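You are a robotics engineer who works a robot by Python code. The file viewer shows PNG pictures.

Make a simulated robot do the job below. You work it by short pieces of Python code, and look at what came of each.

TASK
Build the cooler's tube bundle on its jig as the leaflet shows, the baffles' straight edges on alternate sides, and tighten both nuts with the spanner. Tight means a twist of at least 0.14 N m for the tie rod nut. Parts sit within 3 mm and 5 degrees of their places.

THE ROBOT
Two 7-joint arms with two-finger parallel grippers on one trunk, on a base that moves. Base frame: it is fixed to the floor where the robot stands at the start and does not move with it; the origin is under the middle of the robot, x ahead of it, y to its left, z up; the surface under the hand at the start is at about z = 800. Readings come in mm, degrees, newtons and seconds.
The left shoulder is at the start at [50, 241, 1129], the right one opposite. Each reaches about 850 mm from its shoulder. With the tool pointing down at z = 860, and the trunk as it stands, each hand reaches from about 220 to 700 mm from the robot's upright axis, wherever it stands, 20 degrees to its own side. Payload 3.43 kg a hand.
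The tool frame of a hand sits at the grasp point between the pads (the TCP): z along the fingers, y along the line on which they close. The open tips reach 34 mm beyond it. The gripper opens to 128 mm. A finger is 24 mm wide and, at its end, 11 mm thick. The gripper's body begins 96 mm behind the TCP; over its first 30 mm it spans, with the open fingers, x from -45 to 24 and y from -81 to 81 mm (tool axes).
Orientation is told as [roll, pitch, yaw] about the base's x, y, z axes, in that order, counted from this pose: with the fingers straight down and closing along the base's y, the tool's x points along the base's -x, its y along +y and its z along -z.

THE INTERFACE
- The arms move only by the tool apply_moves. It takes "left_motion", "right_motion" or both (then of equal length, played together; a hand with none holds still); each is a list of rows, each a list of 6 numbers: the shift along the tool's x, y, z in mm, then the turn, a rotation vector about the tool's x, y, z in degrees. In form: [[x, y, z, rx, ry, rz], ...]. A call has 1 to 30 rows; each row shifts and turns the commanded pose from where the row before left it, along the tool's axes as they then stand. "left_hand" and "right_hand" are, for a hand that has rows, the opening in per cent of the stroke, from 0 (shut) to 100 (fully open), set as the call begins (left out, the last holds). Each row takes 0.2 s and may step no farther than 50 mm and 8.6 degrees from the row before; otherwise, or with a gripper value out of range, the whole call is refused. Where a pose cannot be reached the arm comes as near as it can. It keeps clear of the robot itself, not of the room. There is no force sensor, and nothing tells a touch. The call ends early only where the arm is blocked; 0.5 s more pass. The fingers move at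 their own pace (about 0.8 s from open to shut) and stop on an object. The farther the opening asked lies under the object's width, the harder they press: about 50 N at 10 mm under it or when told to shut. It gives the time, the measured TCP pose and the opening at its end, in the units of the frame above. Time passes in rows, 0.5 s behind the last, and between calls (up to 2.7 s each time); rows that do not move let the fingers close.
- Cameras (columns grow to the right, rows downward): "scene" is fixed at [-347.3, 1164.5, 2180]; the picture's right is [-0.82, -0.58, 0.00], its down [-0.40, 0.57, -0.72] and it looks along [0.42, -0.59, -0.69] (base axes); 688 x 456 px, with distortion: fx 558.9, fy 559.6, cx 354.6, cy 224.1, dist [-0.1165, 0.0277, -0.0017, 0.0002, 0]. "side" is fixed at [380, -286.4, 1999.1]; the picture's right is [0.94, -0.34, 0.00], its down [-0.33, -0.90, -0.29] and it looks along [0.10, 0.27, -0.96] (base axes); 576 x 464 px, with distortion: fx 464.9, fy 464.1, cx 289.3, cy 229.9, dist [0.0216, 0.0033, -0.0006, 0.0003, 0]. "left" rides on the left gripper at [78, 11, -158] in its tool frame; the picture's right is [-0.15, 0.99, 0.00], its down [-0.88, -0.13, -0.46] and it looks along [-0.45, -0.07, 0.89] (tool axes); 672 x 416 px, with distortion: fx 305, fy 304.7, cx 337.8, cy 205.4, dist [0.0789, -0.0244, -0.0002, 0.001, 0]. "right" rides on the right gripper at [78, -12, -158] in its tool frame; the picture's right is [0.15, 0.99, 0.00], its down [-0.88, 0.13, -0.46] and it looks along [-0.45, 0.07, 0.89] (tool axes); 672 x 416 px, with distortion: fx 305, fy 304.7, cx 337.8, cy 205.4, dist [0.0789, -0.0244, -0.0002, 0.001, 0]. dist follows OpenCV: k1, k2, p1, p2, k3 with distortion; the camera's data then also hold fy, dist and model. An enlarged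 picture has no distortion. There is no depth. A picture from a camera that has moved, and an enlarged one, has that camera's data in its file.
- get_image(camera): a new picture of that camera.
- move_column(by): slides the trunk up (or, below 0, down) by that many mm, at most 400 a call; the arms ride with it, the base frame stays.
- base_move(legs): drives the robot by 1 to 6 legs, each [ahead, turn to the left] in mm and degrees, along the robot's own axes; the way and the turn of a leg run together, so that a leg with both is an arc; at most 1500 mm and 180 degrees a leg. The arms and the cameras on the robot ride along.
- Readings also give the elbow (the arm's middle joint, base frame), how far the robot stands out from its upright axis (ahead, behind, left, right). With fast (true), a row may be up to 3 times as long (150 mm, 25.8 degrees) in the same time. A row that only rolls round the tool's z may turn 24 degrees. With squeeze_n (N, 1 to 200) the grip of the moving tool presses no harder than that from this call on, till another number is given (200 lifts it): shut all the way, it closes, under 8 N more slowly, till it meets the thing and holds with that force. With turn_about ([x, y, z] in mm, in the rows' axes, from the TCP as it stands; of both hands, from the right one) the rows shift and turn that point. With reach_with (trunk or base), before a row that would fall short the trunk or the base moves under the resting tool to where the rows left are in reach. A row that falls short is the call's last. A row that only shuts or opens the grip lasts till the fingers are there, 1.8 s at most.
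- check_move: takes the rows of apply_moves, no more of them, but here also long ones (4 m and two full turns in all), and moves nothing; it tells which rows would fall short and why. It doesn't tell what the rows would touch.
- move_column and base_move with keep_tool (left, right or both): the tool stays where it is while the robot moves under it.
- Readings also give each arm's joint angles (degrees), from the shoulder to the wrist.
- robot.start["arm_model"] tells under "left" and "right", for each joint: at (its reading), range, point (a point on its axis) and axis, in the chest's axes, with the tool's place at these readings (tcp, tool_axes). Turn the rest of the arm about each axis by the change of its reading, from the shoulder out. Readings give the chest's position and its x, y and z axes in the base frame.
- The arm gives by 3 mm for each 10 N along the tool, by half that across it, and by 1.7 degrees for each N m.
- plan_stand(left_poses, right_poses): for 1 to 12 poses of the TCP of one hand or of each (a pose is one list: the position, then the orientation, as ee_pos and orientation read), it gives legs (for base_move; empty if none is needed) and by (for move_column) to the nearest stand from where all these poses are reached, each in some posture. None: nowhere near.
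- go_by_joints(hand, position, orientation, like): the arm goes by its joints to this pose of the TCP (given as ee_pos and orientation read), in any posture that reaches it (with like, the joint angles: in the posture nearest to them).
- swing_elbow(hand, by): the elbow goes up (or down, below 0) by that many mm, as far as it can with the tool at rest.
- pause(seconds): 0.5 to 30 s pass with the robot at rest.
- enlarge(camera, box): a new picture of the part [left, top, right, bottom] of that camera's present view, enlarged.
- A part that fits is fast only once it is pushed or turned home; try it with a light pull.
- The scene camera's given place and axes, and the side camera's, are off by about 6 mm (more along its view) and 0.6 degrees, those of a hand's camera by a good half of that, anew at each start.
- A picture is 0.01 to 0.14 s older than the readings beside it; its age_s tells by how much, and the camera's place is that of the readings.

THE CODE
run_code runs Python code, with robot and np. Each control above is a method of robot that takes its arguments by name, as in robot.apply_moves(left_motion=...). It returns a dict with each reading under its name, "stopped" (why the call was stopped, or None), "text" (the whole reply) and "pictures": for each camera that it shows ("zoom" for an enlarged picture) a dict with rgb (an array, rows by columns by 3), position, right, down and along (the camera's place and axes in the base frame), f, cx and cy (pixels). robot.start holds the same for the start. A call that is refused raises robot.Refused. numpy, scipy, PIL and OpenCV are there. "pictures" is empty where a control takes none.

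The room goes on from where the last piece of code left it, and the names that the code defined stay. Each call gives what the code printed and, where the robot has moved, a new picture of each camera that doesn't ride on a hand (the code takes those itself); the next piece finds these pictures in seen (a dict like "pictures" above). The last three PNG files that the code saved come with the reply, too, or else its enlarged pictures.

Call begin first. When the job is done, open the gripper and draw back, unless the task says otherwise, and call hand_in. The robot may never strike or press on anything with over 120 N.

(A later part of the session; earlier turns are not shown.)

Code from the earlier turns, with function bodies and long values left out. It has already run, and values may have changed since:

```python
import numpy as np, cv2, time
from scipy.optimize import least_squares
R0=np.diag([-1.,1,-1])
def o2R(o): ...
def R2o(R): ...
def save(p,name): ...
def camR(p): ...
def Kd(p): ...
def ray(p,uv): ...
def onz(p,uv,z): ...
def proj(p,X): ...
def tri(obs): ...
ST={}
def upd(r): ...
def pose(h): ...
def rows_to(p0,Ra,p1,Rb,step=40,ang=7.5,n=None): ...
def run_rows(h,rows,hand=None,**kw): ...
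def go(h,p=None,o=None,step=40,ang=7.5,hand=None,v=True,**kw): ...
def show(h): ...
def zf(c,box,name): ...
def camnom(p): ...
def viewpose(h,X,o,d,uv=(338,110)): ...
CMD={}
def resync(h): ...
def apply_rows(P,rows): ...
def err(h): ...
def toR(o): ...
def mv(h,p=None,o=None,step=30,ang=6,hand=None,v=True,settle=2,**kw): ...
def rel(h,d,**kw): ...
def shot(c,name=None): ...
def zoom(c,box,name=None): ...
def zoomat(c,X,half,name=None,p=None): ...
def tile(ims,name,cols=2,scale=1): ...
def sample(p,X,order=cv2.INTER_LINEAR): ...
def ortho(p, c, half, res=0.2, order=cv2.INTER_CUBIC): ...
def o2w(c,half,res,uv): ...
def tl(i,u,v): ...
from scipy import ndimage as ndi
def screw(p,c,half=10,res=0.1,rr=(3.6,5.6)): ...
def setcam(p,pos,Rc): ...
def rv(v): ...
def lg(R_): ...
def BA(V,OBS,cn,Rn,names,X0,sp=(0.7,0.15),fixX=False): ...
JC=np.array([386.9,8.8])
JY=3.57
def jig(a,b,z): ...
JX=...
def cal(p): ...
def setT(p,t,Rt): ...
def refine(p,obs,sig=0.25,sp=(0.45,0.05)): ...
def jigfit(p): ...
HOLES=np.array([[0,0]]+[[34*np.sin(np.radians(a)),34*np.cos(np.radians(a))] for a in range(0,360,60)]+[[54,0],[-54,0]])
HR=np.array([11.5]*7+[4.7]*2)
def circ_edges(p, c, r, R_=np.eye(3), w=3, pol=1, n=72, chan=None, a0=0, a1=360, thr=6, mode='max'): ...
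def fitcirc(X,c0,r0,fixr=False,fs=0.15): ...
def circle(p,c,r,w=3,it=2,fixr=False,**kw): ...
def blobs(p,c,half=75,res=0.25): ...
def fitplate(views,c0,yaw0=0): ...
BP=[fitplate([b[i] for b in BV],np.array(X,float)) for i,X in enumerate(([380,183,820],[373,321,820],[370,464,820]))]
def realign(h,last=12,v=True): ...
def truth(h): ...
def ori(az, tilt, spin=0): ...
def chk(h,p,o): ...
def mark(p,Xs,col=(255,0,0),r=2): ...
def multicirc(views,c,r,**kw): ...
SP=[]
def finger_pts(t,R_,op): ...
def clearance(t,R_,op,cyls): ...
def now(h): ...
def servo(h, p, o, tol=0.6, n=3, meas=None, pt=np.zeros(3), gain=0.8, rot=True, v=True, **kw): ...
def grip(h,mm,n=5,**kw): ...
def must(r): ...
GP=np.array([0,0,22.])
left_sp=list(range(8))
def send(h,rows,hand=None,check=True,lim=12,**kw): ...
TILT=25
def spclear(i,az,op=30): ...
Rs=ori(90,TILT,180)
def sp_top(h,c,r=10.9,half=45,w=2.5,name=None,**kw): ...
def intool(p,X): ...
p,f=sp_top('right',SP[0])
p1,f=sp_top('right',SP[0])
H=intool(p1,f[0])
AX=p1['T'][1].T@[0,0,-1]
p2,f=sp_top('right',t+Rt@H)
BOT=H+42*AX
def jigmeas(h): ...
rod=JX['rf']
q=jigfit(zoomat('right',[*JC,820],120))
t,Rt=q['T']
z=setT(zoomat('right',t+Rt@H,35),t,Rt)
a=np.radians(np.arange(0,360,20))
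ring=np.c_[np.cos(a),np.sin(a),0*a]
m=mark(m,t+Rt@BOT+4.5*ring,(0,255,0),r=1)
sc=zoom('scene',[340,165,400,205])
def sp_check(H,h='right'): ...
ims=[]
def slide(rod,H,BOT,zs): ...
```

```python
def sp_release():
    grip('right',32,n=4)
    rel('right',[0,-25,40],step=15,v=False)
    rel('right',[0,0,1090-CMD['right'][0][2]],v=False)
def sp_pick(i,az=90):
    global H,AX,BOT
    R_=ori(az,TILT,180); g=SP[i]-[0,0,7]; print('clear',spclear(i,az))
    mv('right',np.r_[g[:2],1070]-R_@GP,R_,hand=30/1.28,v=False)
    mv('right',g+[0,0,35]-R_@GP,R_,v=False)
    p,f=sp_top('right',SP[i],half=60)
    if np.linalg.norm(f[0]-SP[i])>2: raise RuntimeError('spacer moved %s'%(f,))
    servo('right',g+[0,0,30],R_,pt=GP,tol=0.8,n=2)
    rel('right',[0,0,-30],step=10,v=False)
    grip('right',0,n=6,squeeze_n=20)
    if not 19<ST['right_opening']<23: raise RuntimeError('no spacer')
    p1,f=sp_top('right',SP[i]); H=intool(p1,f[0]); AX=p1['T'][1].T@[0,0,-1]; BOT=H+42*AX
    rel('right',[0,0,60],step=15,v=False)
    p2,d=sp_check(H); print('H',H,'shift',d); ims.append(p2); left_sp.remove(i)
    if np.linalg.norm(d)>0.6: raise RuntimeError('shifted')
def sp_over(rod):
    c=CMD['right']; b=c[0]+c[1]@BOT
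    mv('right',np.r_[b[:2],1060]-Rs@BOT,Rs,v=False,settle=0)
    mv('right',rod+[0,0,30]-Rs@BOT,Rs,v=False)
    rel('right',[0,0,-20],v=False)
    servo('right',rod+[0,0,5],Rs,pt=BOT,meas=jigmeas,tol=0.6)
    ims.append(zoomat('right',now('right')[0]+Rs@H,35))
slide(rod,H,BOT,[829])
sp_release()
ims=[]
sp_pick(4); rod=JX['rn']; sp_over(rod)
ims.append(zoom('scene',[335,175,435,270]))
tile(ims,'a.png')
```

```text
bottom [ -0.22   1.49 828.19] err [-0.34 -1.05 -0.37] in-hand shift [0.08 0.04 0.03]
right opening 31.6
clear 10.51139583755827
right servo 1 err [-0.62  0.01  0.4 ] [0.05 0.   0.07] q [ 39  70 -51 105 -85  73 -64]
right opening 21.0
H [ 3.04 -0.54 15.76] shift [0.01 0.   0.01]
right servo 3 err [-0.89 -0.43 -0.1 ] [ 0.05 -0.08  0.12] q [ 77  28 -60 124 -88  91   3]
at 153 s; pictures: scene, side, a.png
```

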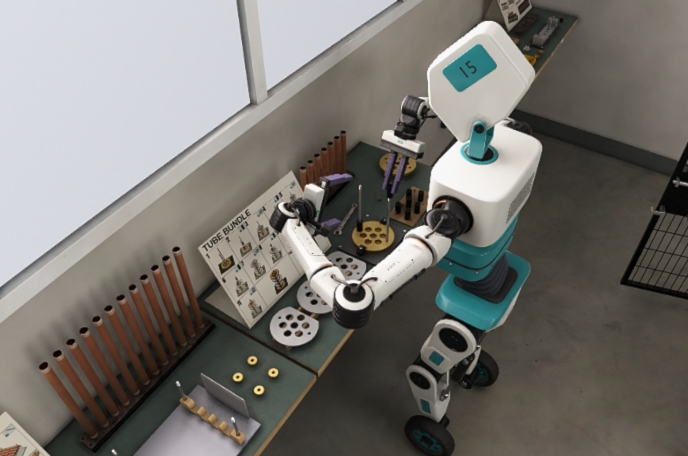

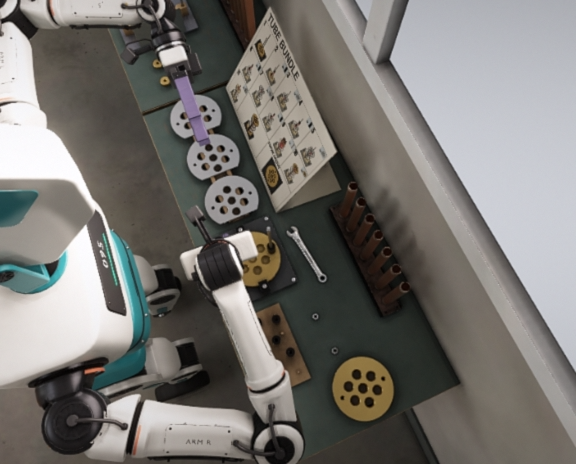

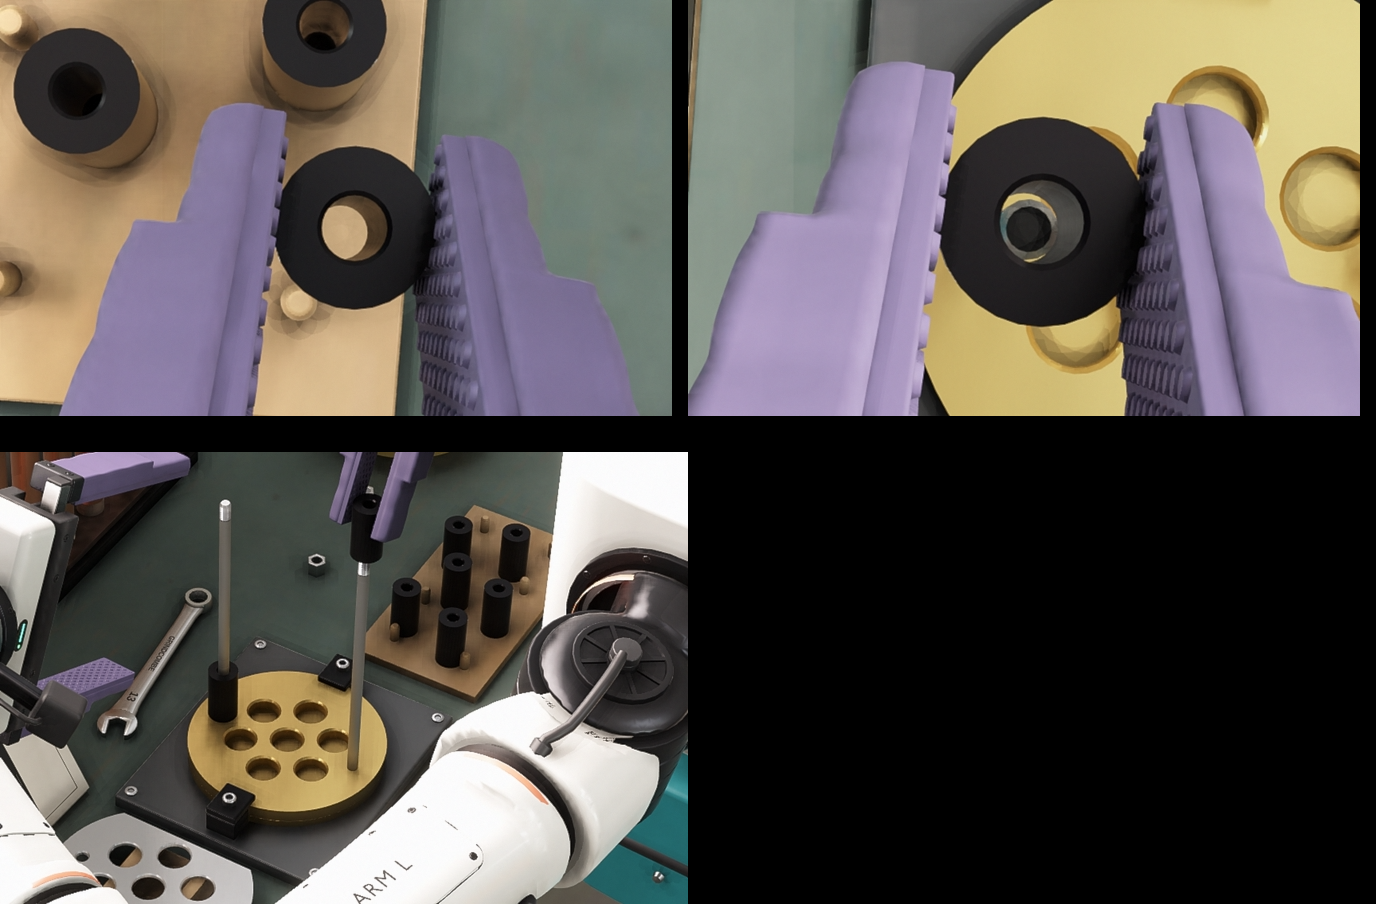

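```python
ims=[]
slide(rod,H,BOT,[1020,990,920,850,829.3])
sp_release()
mv('right',[380,-260,1090],Rs)
lib10=r'''
def planeimg(p,c,Rp,half,res):
    n=int(round(half/res)); g=np.arange(-n,n+1)*res
    X=c-g[:,None,None]*Rp[:,0]-g[None,:,None]*Rp[:,1]
    return sample(p,X,cv2.INTER_CUBIC),X
def holeobs(p,c,Rp,frac=0.5,which=range(9),res=0.15,tol=0.02):
    obs=[]
    for j in which:
        cj=c+Rp@np.r_[HOLES[j],0]; half=HR[j]+5
        im,X=planeimg(p,cj,Rp,half,res); im=im.astype(float)
        rr=np.linalg.norm(X-cj,axis=2)
        if (im.sum(2)==0).any(): continue
        face=np.median(im[(rr>HR[j]+2)&(rr<HR[j]+4.5)],0)
        d=np.linalg.norm(im-face,axis=2); inner=np.percentile(d[rr<HR[j]*0.6],25)
        if inner<35: continue
        lab,n=ndi.label(d>min(frac*inner,90)); k=np.bincount(lab[rr<HR[j]*0.5],minlength=2)[1:].argmax()+1
        mm=ndi.binary_fill_holes(lab==k); mm=ndi.binary_opening(mm,iterations=6)
        r=np.sqrt(mm.sum()/np.pi)*res
        if abs(r-HR[j])>1.6: continue
        cen=X[mm].mean(0); spread=np.sqrt(2*np.mean(np.sum((X[mm]-cen)**2,1)))/r
        if abs(spread-1)<tol+(0.03 if j>6 else 0): obs.append((j,proj(p,cen)))
    return obs
def platefit(p,c,Rp,sz=1.0,st=0.5,it=2,**kw):
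    c0,R0_=np.array(c,float),Rp.copy(); c=c0
    for i in range(it):
        obs=holeobs(p,c,Rp,**kw)
        if len(obs)<3: return None
        def res(x):
            Rq=rv(x[3:])@R0_
            return np.r_[np.concatenate([(proj(p,c0+x[:3]+Rq@np.r_[HOLES[j],0])-uv)/0.7 for j,uv in obs]),x[2]/sz,x[3:5]/st]
        s=least_squares(res,np.zeros(6),loss='soft_l1'); c,Rp=c0+s.x[:3],rv(s.x[3:])@R0_
    return c,Rp,[j for j,_ in obs],round(float(np.sqrt(np.mean(s.fun[:-3]**2))*0.7),2)
'''
open('lib10.py','w').write(lib10); exec(lib10)
def Rz(a): return rv([0,0,a])
bc=np.r_[BP[0][:2],826]; Rb=Rz(3.55)@R0
mv('left',[370,220,1100],[0,0,0],hand=85)
g=bc+Rz(3.55)@[0,11,0]; g[2]=816+34
mv('left',g+[0,0,40],Rb,hand=126/1.28)
servo('left',g+[0,0,30],Rb)
p=cal(zoomat('left',bc,140)); f=platefit(p,bc,Rz(3.55)); print(f[0],lg(f[1]),f[2:],ST['left_opening'])
save(mark(p,[f[0]+f[1]@np.r_[h,0] for h in HOLES]),'a.png')
```

```text
bottom [  -0.37    0.62 1020.66] err [-0.16 -3.01  3.72] in-hand shift [0.03 0.06 0.02]
bottom [  0.01   1.83 989.33] err [-0.06 -0.81  2.79] in-hand shift [0.02 0.04 0.01]
bottom [ -0.28   0.45 920.64] err [-0.06 -3.01  2.92] in-hand shift [0.02 0.07 0.01]
bottom [ -0.55   0.99 848.78] err [-0.76 -2.41  1.76] in-hand shift [0.02 0.04 0.01]
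bottom [ -0.15   0.67 829.58] err [-0.06 -2.31  2.04] in-hand shift [0.02 0.07 0.01]
right opening 31.7
right cmd [ 380. -260. 1090.] [  0.  25. -90.] err [-0.9 -4.1  1.3] [ 0.2  -0.09 -0.04] open 31.7 q [ 64  72 -44 116 -69  95 -45]
left cmd [ 370.  220. 1100.] [0. 0. 0.] err [-1.2  1.   0.3] [ 0.1 -0.3 -0.2] open 109.0 q [ 116   55  -97  120  -71   94 -115]
left cmd [384.87 192.71 890.  ] [0.   0.   3.55] err [-1.37  0.29  0.1 ] [ 0.09  0.11 -0.25] open 126.1 q [  92   47 -111  117  -98   72 -105]
left servo 3 err [ 0.27  0.83 -0.24] [-0.18  0.05  0.26] q [  90   47 -112  116 -100   71 -105]
[385.59 181.31 825.52] [-0.04 -0.05  3.36] ([0, 1, 2, 5, 6, 7, 8], 0.32) 126.1
at 174 s; pictures: scene, side, a.png
```

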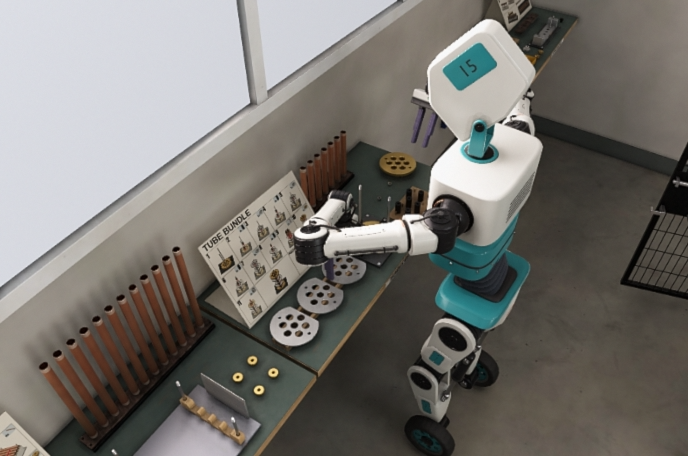

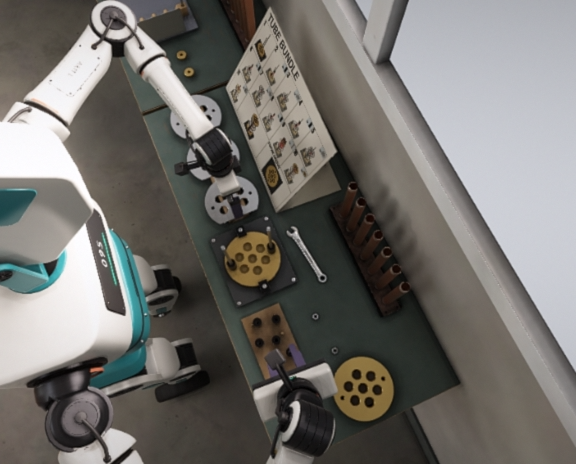

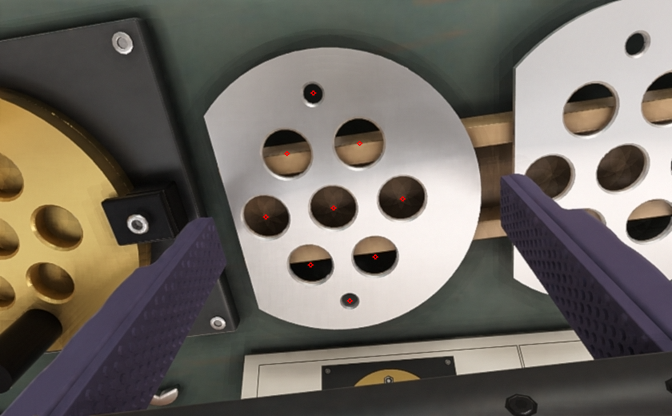

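```python
def bmeas(h,c,Rp,**kw):
    p=cal(zoomat(h,c,140)); f=platefit(p,c,Rp,**kw); return p,f
def b_pick(bc,Rp,Rg):
    global BC,BR
    for k in range(4):
        p,f=bmeas('left',bc,Rp,sz=0.6,st=0.2); t,Rt=p['T']
        g=f[0]+f[1]@[0,11,0]; g[2]=f[0][2]+40
        e=g-t; er=lg(f[1]@Rp.T@Rg@Rt.T); print('pick err',e,er,f[2:])
        if np.linalg.norm(e[:2])<0.7 and abs(e[2])<1.5 and np.abs(er).max()<0.3: break
        mv('left',CMD['left'][0]+e*[0.8,0.8,1],rv(er*0.8)@CMD['left'][1],v=False,step=8)
    rel('left',[0,0,e[2]-16],step=5)
    p0,f=bmeas('left',bc,Rp); print('down',intool(p0,f[0]))
    grip('left',0,n=6,squeeze_n=50)
    p1,f=bmeas('left',bc,Rp,sz=0.6,st=0.2); print('gripped',intool(p1,f[0]),f[0],lg(f[1]),f[2:])
    BC=intool(p1,f[0]); BR=p1['T'][1].T@f[1]
    rel('left',[0,0,25],step=6); rel('left',[0,0,45],step=15)
    t,Rt=now('left'); p2,f=bmeas('left',t+Rt@BC,Rt@BR,sz=1,st=1); print('lifted',intool(p2,f[0]),lg(f[1]),f[2:])
    BC=intool(p2,f[0]); BR=p2['T'][1].T@f[1]
    tile([p0,p1,mark(p2,[f[0]+f[1]@np.r_[h,0] for h in HOLES])],'a.png')
b_pick(bc,Rz(3.55),Rb)
```

```text
pick err [ -0.18  -1.25 -14.14] [ 0.18 -0.04 -0.43] ([0, 1, 2, 3, 5, 7, 8], 0.21)
pick err [-0.16  0.79  0.45] [ 0.05 -0.14  0.09] ([0, 1, 2, 3, 5, 7, 8], 0.24)
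pick err [0.25 0.02 0.28] [ 0.03 -0.1   0.08] ([0, 1, 2, 5, 7, 8], 0.25)
left cmd [385.45 192.21 850.6 ] [-0.01 -0.09  3.42] err [ 1.05  2.09 -0.4 ] [-0.    0.19 -0.12] open 126.1 q [  87   46 -113  114 -103   68 -105]
down [  1.38 -12.05  25.22]
left opening 121.0
gripped [  1.12 -10.82  25.02] [385.46 183.04 825.64] [ 0.02 -0.02  3.4 ] ([0, 1, 2, 3, 4, 5, 7, 8], 0.3)
left cmd [385.45 192.21 875.6 ] [-0.01 -0.09  3.42] err [ 1.65  1.09 -0.  ] [ 0.02 -0.21 -0.22] open 121.0 q [  89   46 -112  116 -101   70 -105]
left cmd [385.45 192.21 920.6 ] [-0.01 -0.09  3.42] err [-2.75 -0.71  0.1 ] [ 0.02 -0.21 -0.12] open 121.0 q [  94   48 -109  119  -96   75 -105]
lifted [  1.04 -10.85  25.28] [ 0.23 -0.77  3.38] ([0, 1, 2, 3, 5, 7, 8], 0.28)
at 182 s; pictures: scene, side, a.png
```

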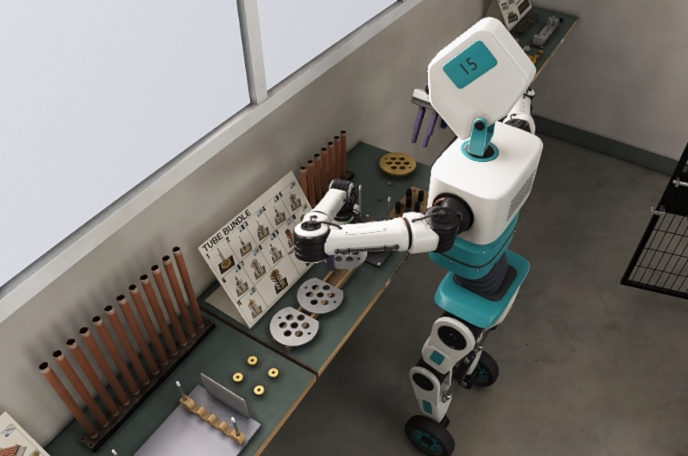

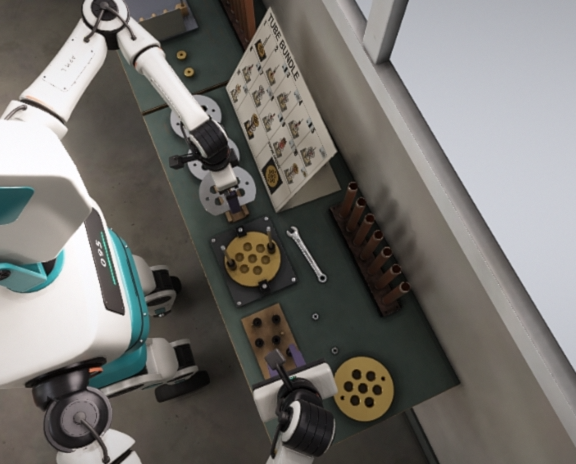

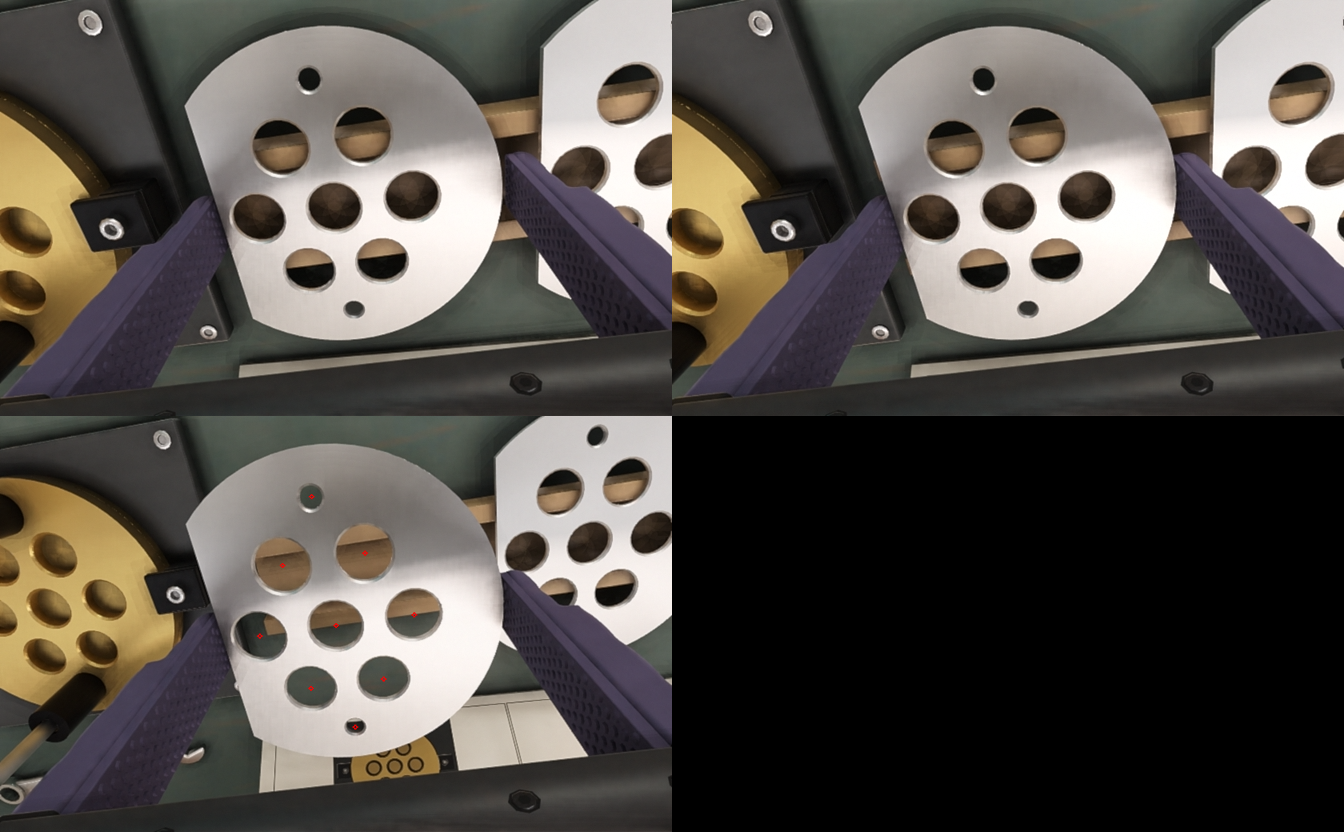

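```python
def b_over(yaw):
    global RT
    RT=Rz(JY+yaw)@BR.T
    c=CMD['left']; mv('left',np.r_[c[0][:2],1095],v=False,settle=0)
    mv('left',np.r_[JC,1060]-RT@BC,RT,v=False)
    mv('left',np.r_[JC,1038]-RT@BC,RT,v=False)
    servo('left',np.r_[JC,1032.5],RT,pt=BC,meas=jigmeas,tol=0.6)
    b_look()
def b_look(h='left'):
    q=jigfit(zoomat(h,[*JC,820],120)); print(q.get('fit')); t,Rt=q['T']; out=[q]
    for n in ('rn','rf'):
        z=setT(zoomat(h,JX[n],30),t,Rt)
        hs=[t+Rt@(BC+BR@np.r_[HOLES[j],0]) for j in (7,8)]; hc=min(hs,key=lambda x:np.linalg.norm(x-JX[n])); print(n,hc-JX[n])
        out.append(mark(mark(z,JX[n]+3*ring,r=1),hc+4.6*ring,(0,255,0),r=1))
    out.append(zoom('scene',[335,165,415,218]))
    tile(out,'a.png')
b_over(0)
```

```text
left servo 1 err [-0.12  0.27  0.17] [-0.1   0.09 -0.19] q [107  18 -97 103 -74  85 -93]
(3, array([ 0.19, -0.95, -0.08, -0.04, -0.02,  0.03]), np.float64(0.10001763973807556))
rn [-0.13  0.45  6.46]
rf [-0.11  0.08  6.28]
at 187 s; pictures: scene, side, a.png
```

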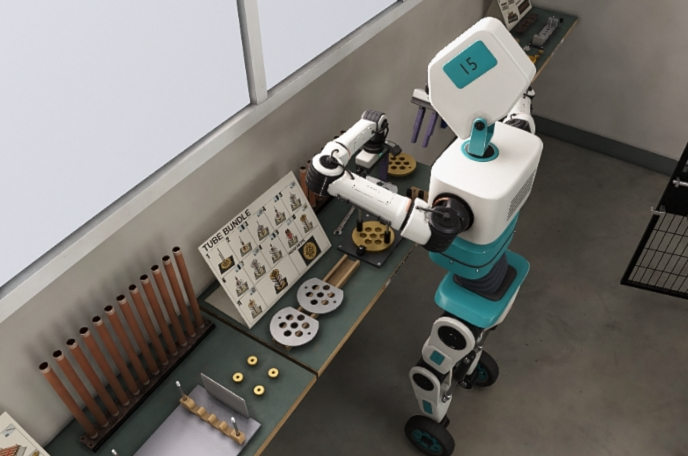

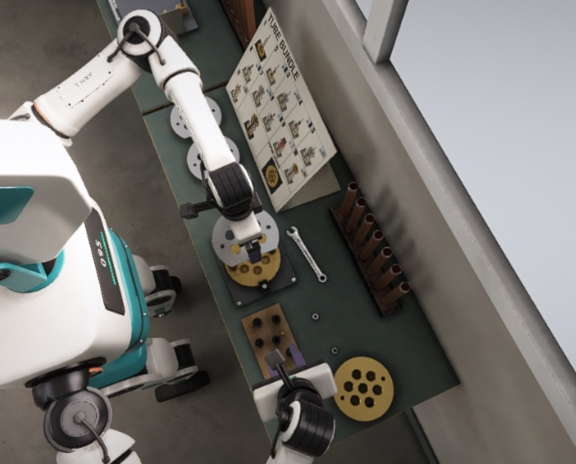

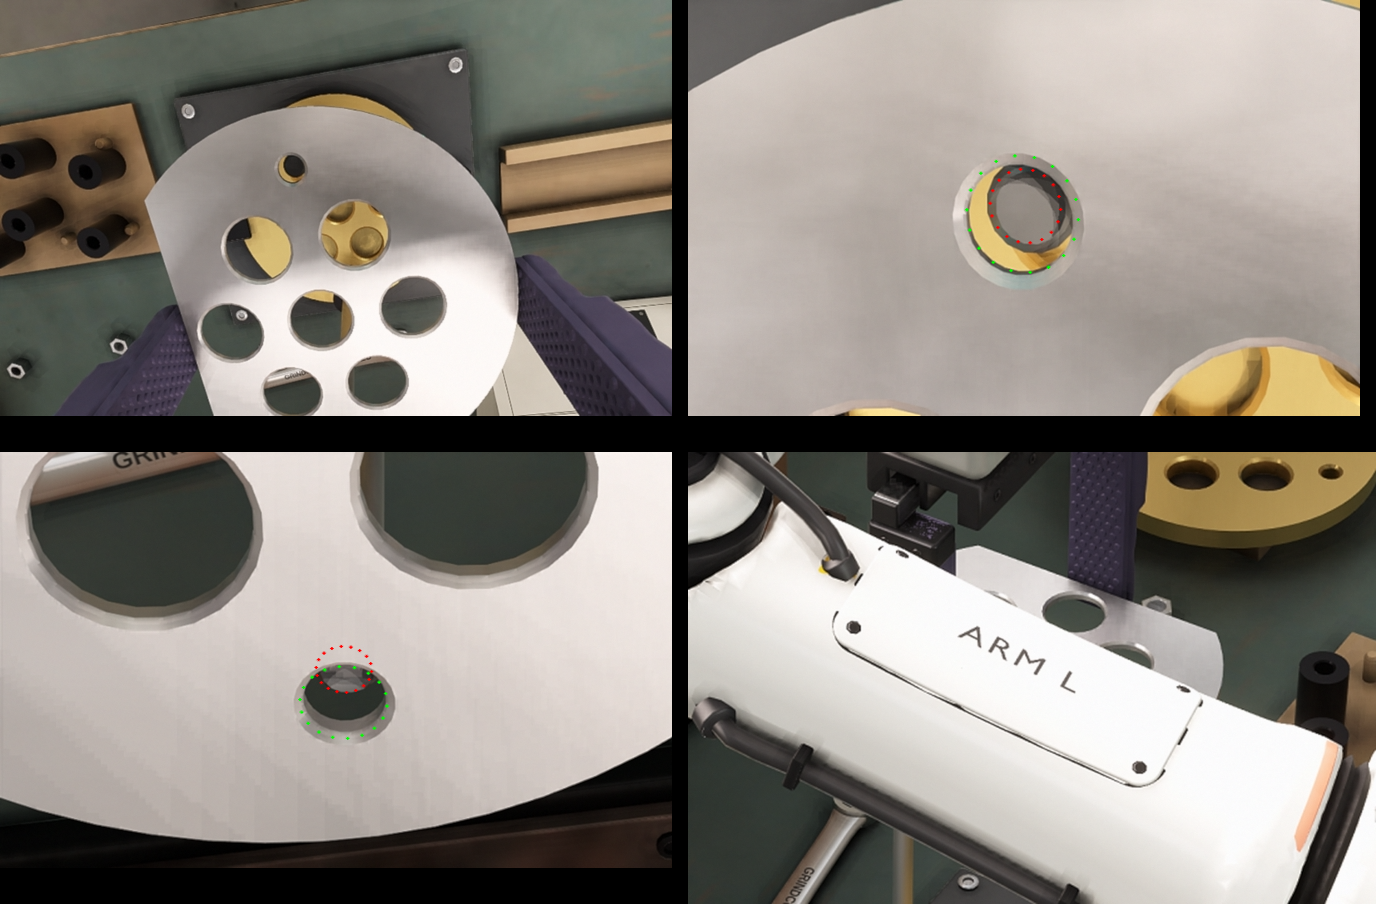

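```python
def b_slide(zs,h='left'):
    out=[]
    for zt in zs:
        t,Rt=now(h); b=t+Rt@BC
        d=np.r_[0,0,zt-b[2]]
        rel(h,d,step=3 if b[2]>1022 else 10,v=False)
        t,Rt=now(h); b=t+Rt@BC
        p=cal(zoomat(h,b,140)); f=platefit(p,b,Rt@BR,sz=1,st=1,which=range(7))
        sh=None if f is None else (intool(p,f[0])-BC,lg(f[1]@(p['T'][1]@BR).T),f[2:])
        print('centre',b-np.r_[JC,0],'err',err(h)[0],'in-hand',sh); out.append(p)
        if abs(b[2]-zt)>2.5 or (sh and (np.linalg.norm(sh[0])>2 or np.abs(sh[1]).max()>2.5)): tile(out,'a.png'); raise RuntimeError('resistance')
    tile(out[-4:],'a.png')
b_slide([1024,1015])
```

```text
centre [   0.77    1.26 1022.47] err [-0.92  0.48 -0.95] in-hand (array([-0.21, -0.  ,  0.08]), array([-0.03,  0.03, -0.08]), ([0, 1, 2, 5], 0.23))
centre [  -0.24    1.34 1015.42] err [-1.12  0.78 -0.77] in-hand (array([-0.13, -0.07, -0.09]), array([0.06, 0.02, 0.07]), ([0, 1, 2, 5], 0.17))
at 189 s; pictures: scene, side, a.png
```

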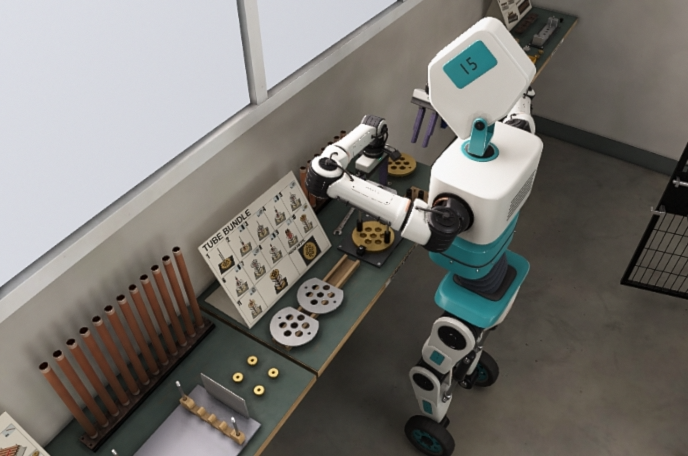

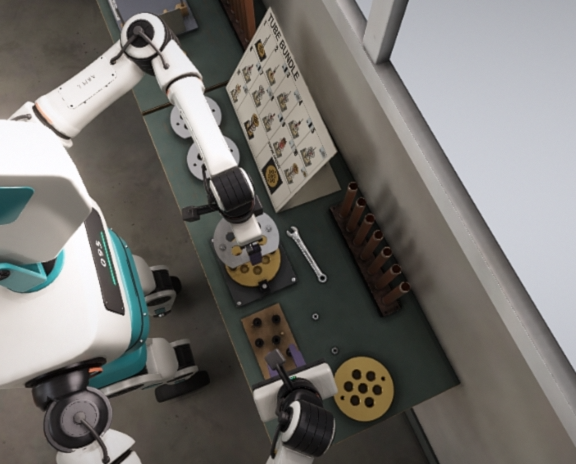

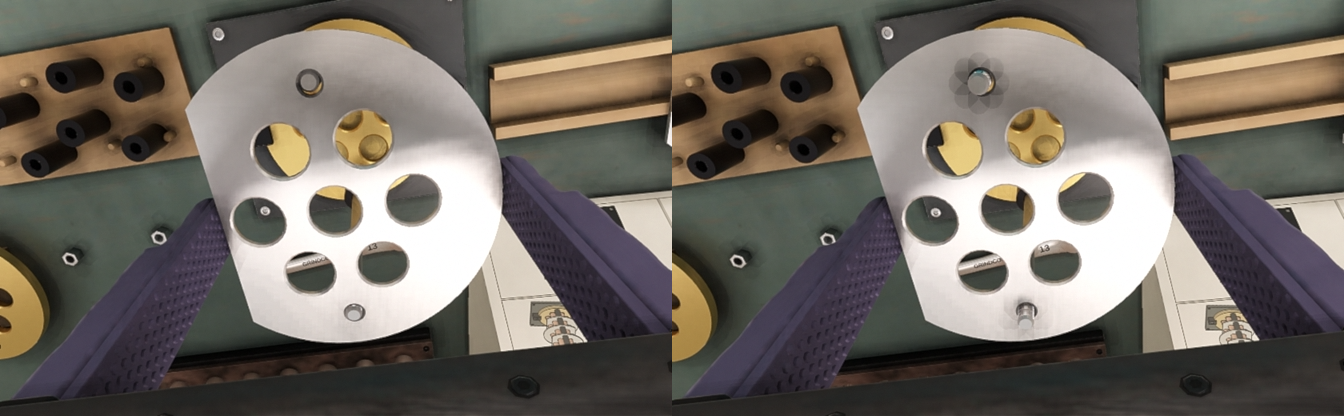

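```python
b_slide([975,930,900,880,873])
mv('right',[400,-170,960],ori(90,55,180))
p=cal(shot('right')); save(zoomat('right',[*JC,900],130,p=p),'b.png')
```

```text
centre [  0.21   0.45 973.8 ] err [-1.32 -0.22 -1.15] in-hand (array([-0.49, -0.17,  0.34]), array([0.23, 0.34, 0.28]), ([0, 1, 2, 3], 0.18))
centre [  0.94   1.   930.49] err [-1.32  1.18 -0.95] in-hand (array([-0.45, -0.1 ,  0.52]), array([0.23, 0.64, 0.26]), ([0, 1, 2, 3], 0.18))
centre [ -0.08   1.49 900.3 ] err [-1.62  1.48 -0.77] in-hand (array([-0.29, -0.02,  0.41]), array([0.2 , 0.28, 0.17]), ([0, 1, 3], 0.16))
centre [  0.27   0.21 880.02] err [-1.32  0.08 -0.17] in-hand (array([-0.05, -0.03,  0.27]), array([0.05, 0.14, 0.36]), ([0, 1, 2, 3], 0.1))
centre [  0.49   0.75 873.76] err [-1.12  0.68 -0.75] in-hand (array([-0.13, -0.1 ,  0.32]), array([0.08, 0.24, 0.45]), ([0, 1, 2, 3], 0.16))
right cmd [ 400. -170.  960.] [  0.  55. -90.] err [-1.1 -1.6 -0. ] [ 0.1  -0.11  0.14] open 31.7 q [ 36  66 -48 108 -60  61 -72]
at 197 s; pictures: scene, side, a.png, b.png
```

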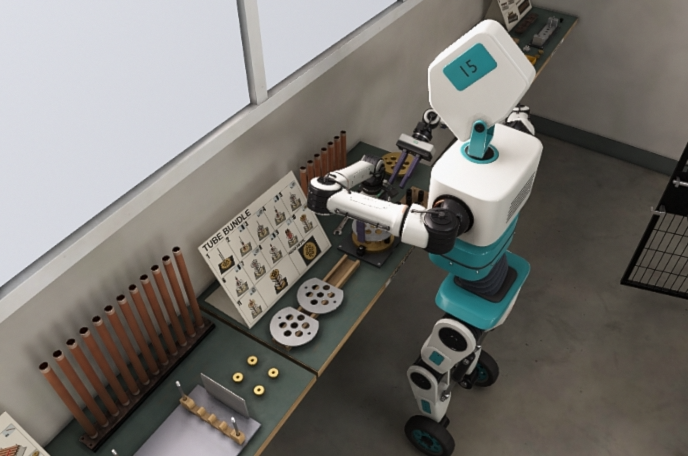

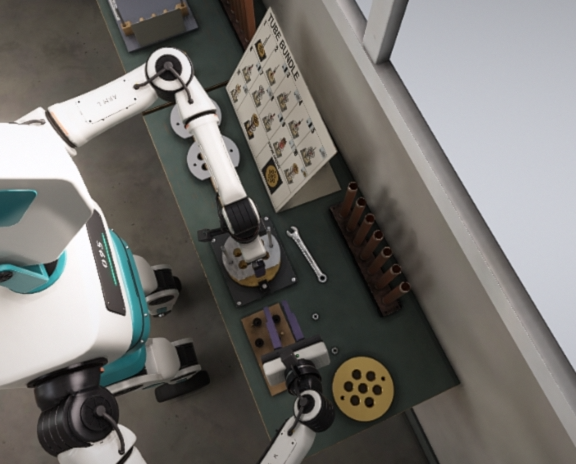

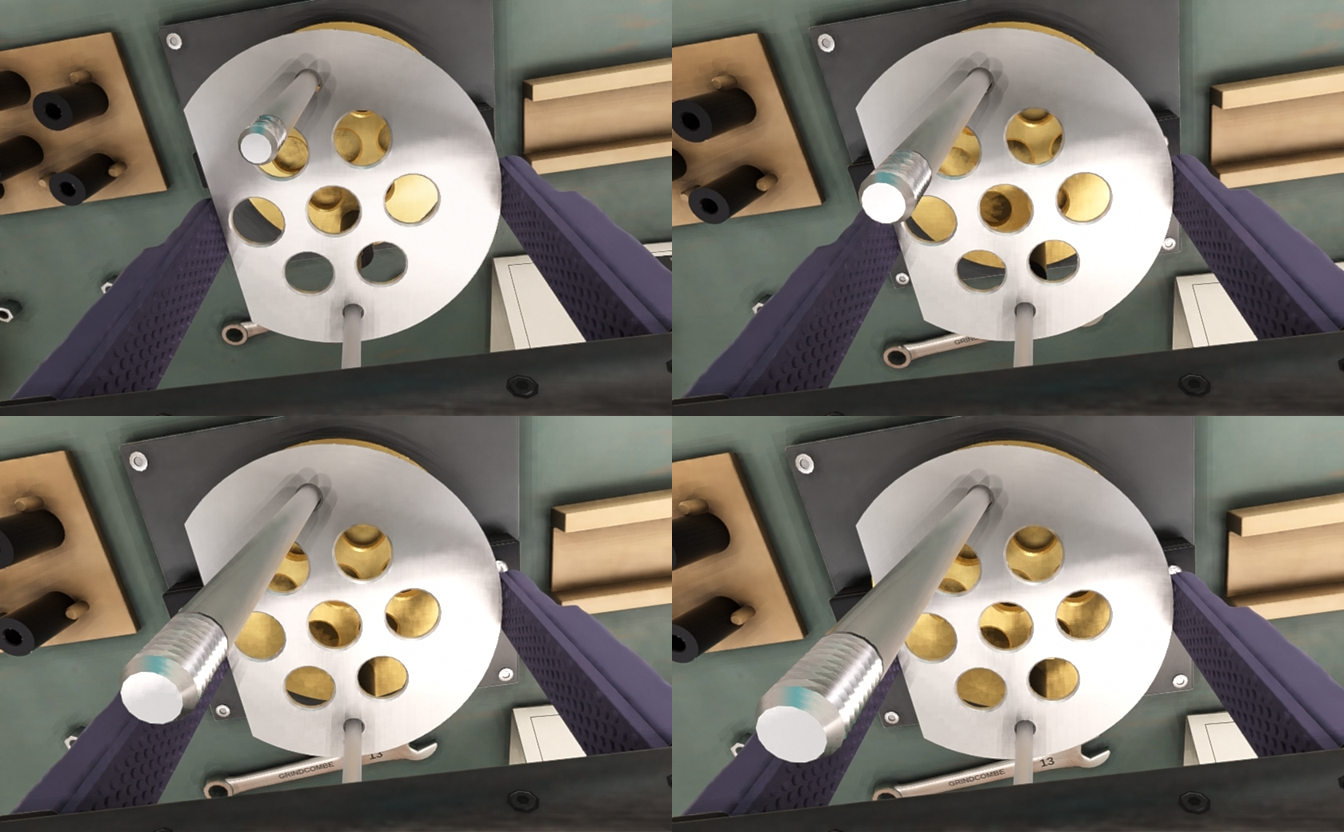

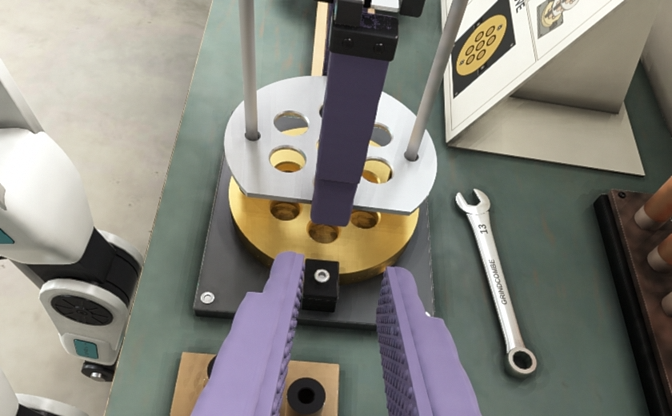

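```python
def b_release(z):
    t,Rt=now('left'); b=t+Rt@BC
    rel('left',[0,0,z-b[2]],v=False)
    grip('left',128,n=4)
    rel('left',[0,0,20],step=5,v=False)
    rel('left',[0,0,1100-CMD['left'][0][2]],step=20,v=False)
def b_seat(z,yaw,h='left'):
    q=jigfit(zoomat(h,[*JC,z],120)); f=platefit(q,np.r_[JC,z],Rz(JY+yaw),sz=3,st=2)
    print(q.get('fit'),None if f is None else (f[0],lg(f[1]@Rz(JY+yaw).T),f[2:])); return q
b_release(872.3)
q=b_seat(872,0); q2=b_seat(872,0,'right')
mv('left',[370,330,1090],[0,0,0])
tile([q,q2],'a.png')
```

```text
left opening 127.8
(5, array([-0.57,  0.5 ,  0.04,  0.02,  0.04,  0.05]), np.float64(0.10285772264056767)) (array([387.41,   9.06, 872.09]), array([-0.22,  0.07, -0.02]), ([0, 1, 2, 3, 4, 6], 0.07))
(3, array([-0.25, -0.81, -0.27, -0.03,  0.  ,  0.  ]), np.float64(0.07317884182222935)) (array([387.45,  10.54, 871.18]), array([0.19, 0.23, 0.13]), ([0, 1, 2, 3, 4, 5], 0.13))
left cmd [ 370.  330. 1090.] [-0.  0.  0.] err [ 1.   0.7 -0.3] [-0.  -0.2 -0.3] open 127.8 q [ 112   73  -95  118  -77  101 -134]
at 205 s; pictures: scene, side, a.png
```

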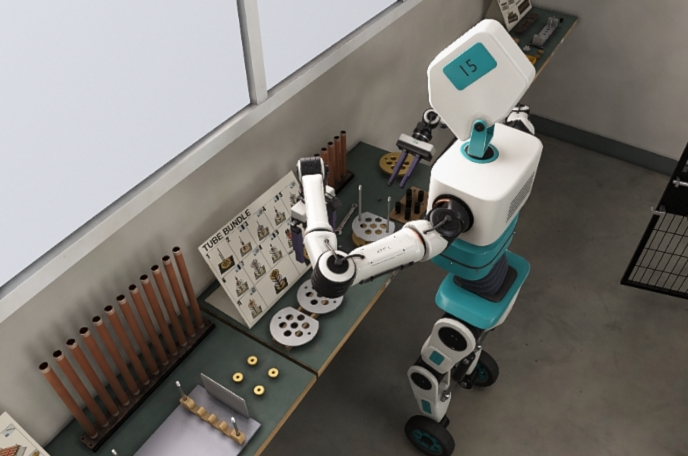

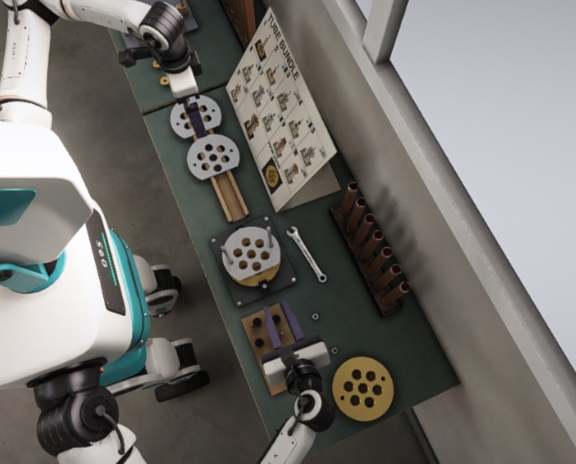

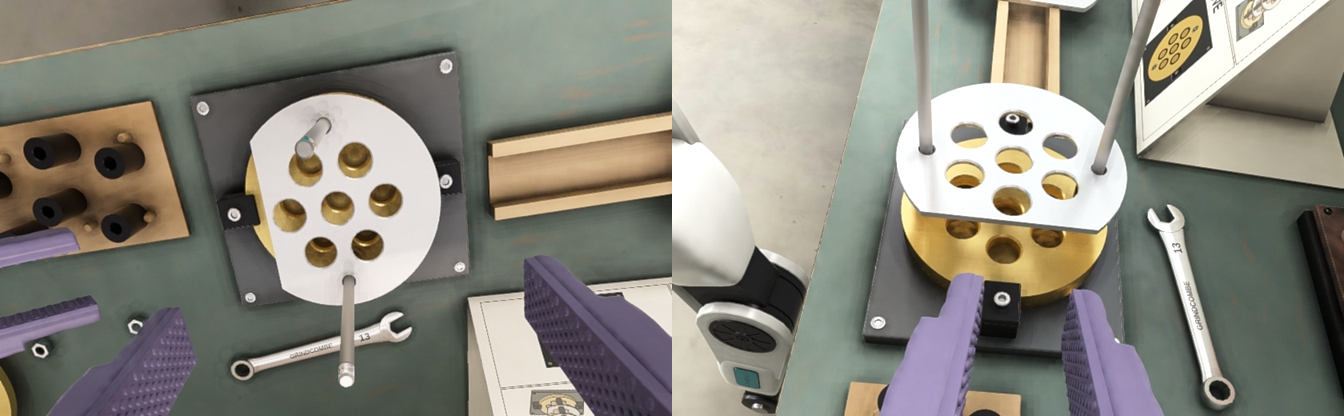

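```python
realign('right',15)
mv('right',[380,-220,1060],Rs)
ims=[]
def sp_all(i,n,z,az=90):
    sp_pick(i,az); sp_over(JX[n]); k=len(ims)
    slide(JX[n],H,BOT,[zz for zz in (1020,990,930) if zz>z+15]+[z+10,z+0.8])
    del ims[k:-1]
    sp_release()
sp_all(1,'rf',874); sp_all(5,'rn',874)
mv('right',[380,-260,1090],Rs)
tile(ims,'a.png',3,0.6)
```

```text
right realign [ 0.09 -0.15  0.02] resid [0.62 0.87 0.84]
right cmd [ 380. -220. 1060.] [  0.  25. -90.] err [-1.8  0.  -1.5] [-0.1   0.09  0.24] open 31.7 q [ 62  66 -47 120 -76  90 -38]
clear 4.164408391152936
right servo 2 err [-1.01  0.09 -0.33] [ 0.01 -0.1  -0.38] q [ 38  77 -56 117 -86  65 -58]
right opening 20.4
H [ 2.35 -0.5  15.49] shift [0.01 0.01 0.  ]
right servo 3 err [-0.02  0.19 -0.33] [-0.06 -0.   -0.33] q [ 79  24 -62 100 -89  91 -16]
bottom [  -0.8     1.32 1021.3 ] err [-1.5  -0.14 -0.21] in-hand shift [0.02 0.04 0.01]
bottom [ -0.28   0.14 989.99] err [ 0.   -0.84 -0.11] in-hand shift [0.02 0.05 0.01]
bottom [ -0.68   0.85 928.98] err [-0.4   0.26 -1.22] in-hand shift [0.01 0.01 0.01]
bottom [ -0.56   0.82 883.62] err [-0.7   0.16 -1.94] in-hand shift [0.02 0.06 0.01]
bottom [ -0.93   0.23 875.72] err [-0.5  -0.64 -0.52] in-hand shift [0.02 0.06 0.01]
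right opening 31.6
clear 11.271251132441982
right servo 2 err [ 0.26  0.54 -0.96] [-0.3  -0.12 -0.33] q [ 44  68 -57 110 -88  71 -56]
right opening 20.6
H [ 4.04 -0.47 16.95] shift [-0.   -0.02 -0.  ]
right servo 2 err [ 0.3  -0.31 -0.26] [ 0.19 -0.22 -0.03] q [ 78  30 -62 124 -87  89   2]
bottom [  -0.93    0.74 1020.59] err [-3.34 -0.41 -0.79] in-hand shift [ 0.   -0.01  0.  ]
bottom [ -0.47   0.67 989.44] err [-2.04  0.69 -1.6 ] in-hand shift [0.01 0.01 0.  ]
bottom [ -1.01   1.03 931.11] err [-2.84  0.59 -0.85] in-hand shift [ 0.01 -0.04  0.  ]
bottom [ -0.29   1.8  882.46] err [-3.14  1.19 -2.24] in-hand shift [0.02 0.   0.01]
bottom [ -0.15   1.26 875.37] err [-2.64  0.19 -0.49] in-hand shift [ 0.01 -0.02  0.01]
right opening 31.7
right cmd [ 380. -260. 1090.] [  0.  25. -90.] err [-2.9 -1.1 -1.5] [0.1 0.  0.1] open 31.7 q [ 67  72 -47 116 -69  94 -44]
at 265 s; pictures: scene, side, a.png
```

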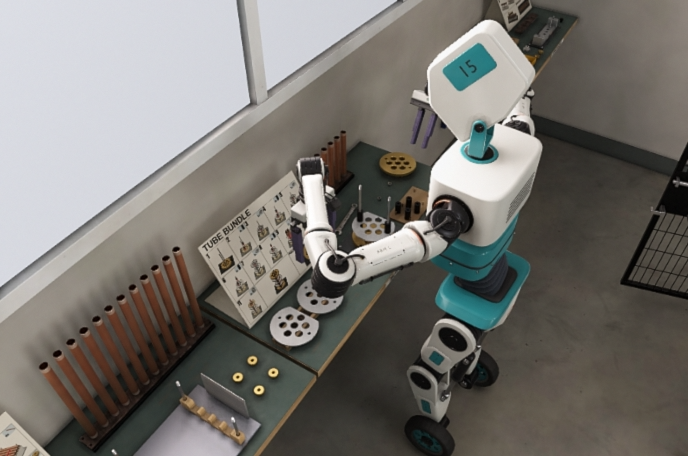

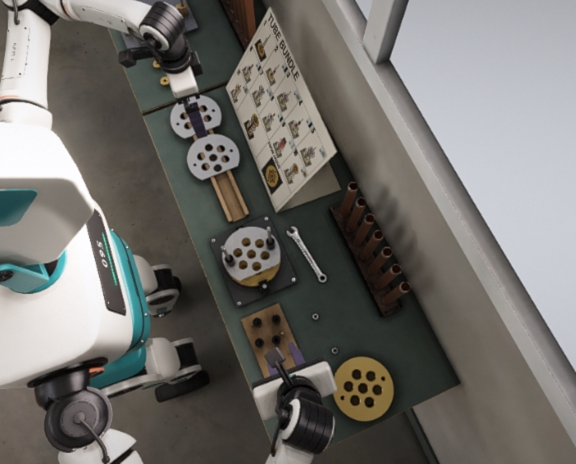

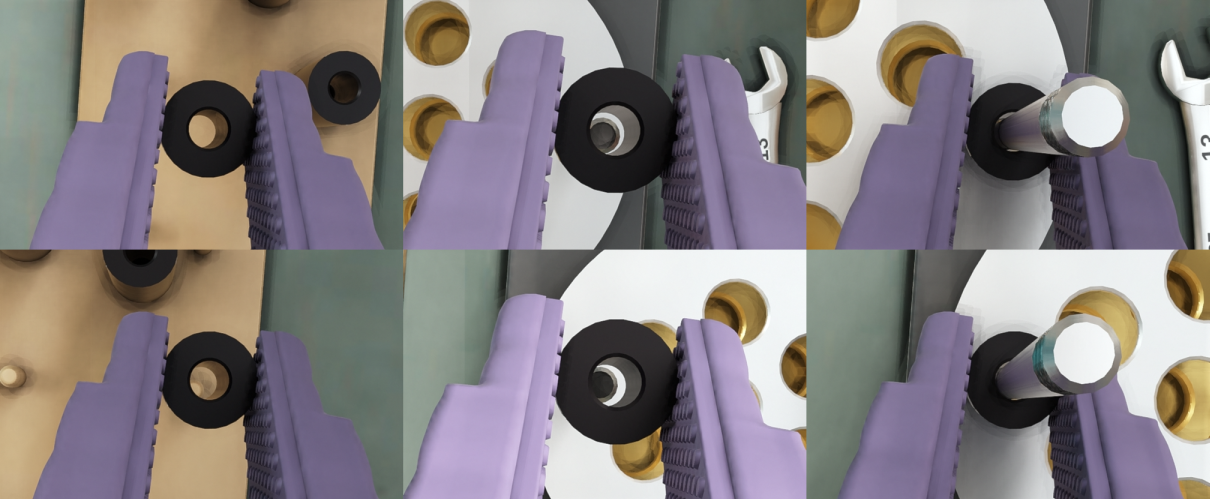

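```python
realign('left',15)
def b_approach(k):
    bc=np.r_[BP[k][:2],825.7]
    mv('left',np.r_[bc[0],bc[1]+11,1000],Rb,hand=85,v=False)
    g=bc+Rz(3.55)@[0,11,0]; g[2]=875
    mv('left',g+[0,0,15],Rb,hand=126/1.28,v=False)
    servo('left',g,Rb,n=1); print(ST['left_opening'])
    return bc
bc=b_approach(1)
b_pick(bc,Rz(3.55),Rb)
```

```text
left realign [-0.08  0.17 -0.38] resid [0.77 0.79 0.67]
left servo 1 err [ 0.11 -0.38  1.  ] [ 0.21 -0.25  0.14] q [  87   70 -108  117 -101   72 -128]
125.7
pick err [ -0.26   0.33 -10.35] [-0.21  0.22 -0.32] ([0, 1, 2, 5, 6, 7, 8], 0.28)
pick err [-0.01 -0.91 -0.17] [ 0.09 -0.33 -0.34] ([0, 1, 2, 3, 5, 6, 7, 8], 0.35)
pick err [ 0.48  0.33 -0.65] [ 0.16 -0.31  0.16] ([0, 1, 2, 3, 5, 6, 7, 8], 0.31)
pick err [0.57 0.39 0.82] [0.22 0.34 0.22] ([0, 1, 2, 3, 5, 6, 7, 8], 0.44)
left cmd [375.81 329.59 849.99] [0.01 0.07 3.22] err [-1.11  0.81  0.71] [ 0.2  -0.16  0.48] open 125.7 q [  83   69 -109  115 -104   69 -128]
down [ -0.54 -11.49  24.48]
left opening 121.2
gripped [ -0.56 -10.92  24.46] [376.39 320.42 825.76] [ 0.01 -0.05  3.39] ([0, 1, 2, 5, 6, 7, 8], 0.28)
left cmd [375.81 329.59 874.99] [0.01 0.07 3.22] err [0.39 0.21 1.21] [ 0.2  -0.16  0.48] open 121.2 q [  86   71 -107  117 -101   72 -128]
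left cmd [375.81 329.59 919.99] [0.01 0.07 3.22] err [-0.31  0.91 -0.09] [ 0.2  -0.16  0.48] open 121.2 q [  90   73 -103  119  -97   79 -129]
lifted [ -0.7  -10.95  24.72] [ 0.05 -0.76  3.43] ([0, 1, 2, 3, 5, 6, 7, 8], 0.29)
at 276 s; pictures: scene, side, a.png
```

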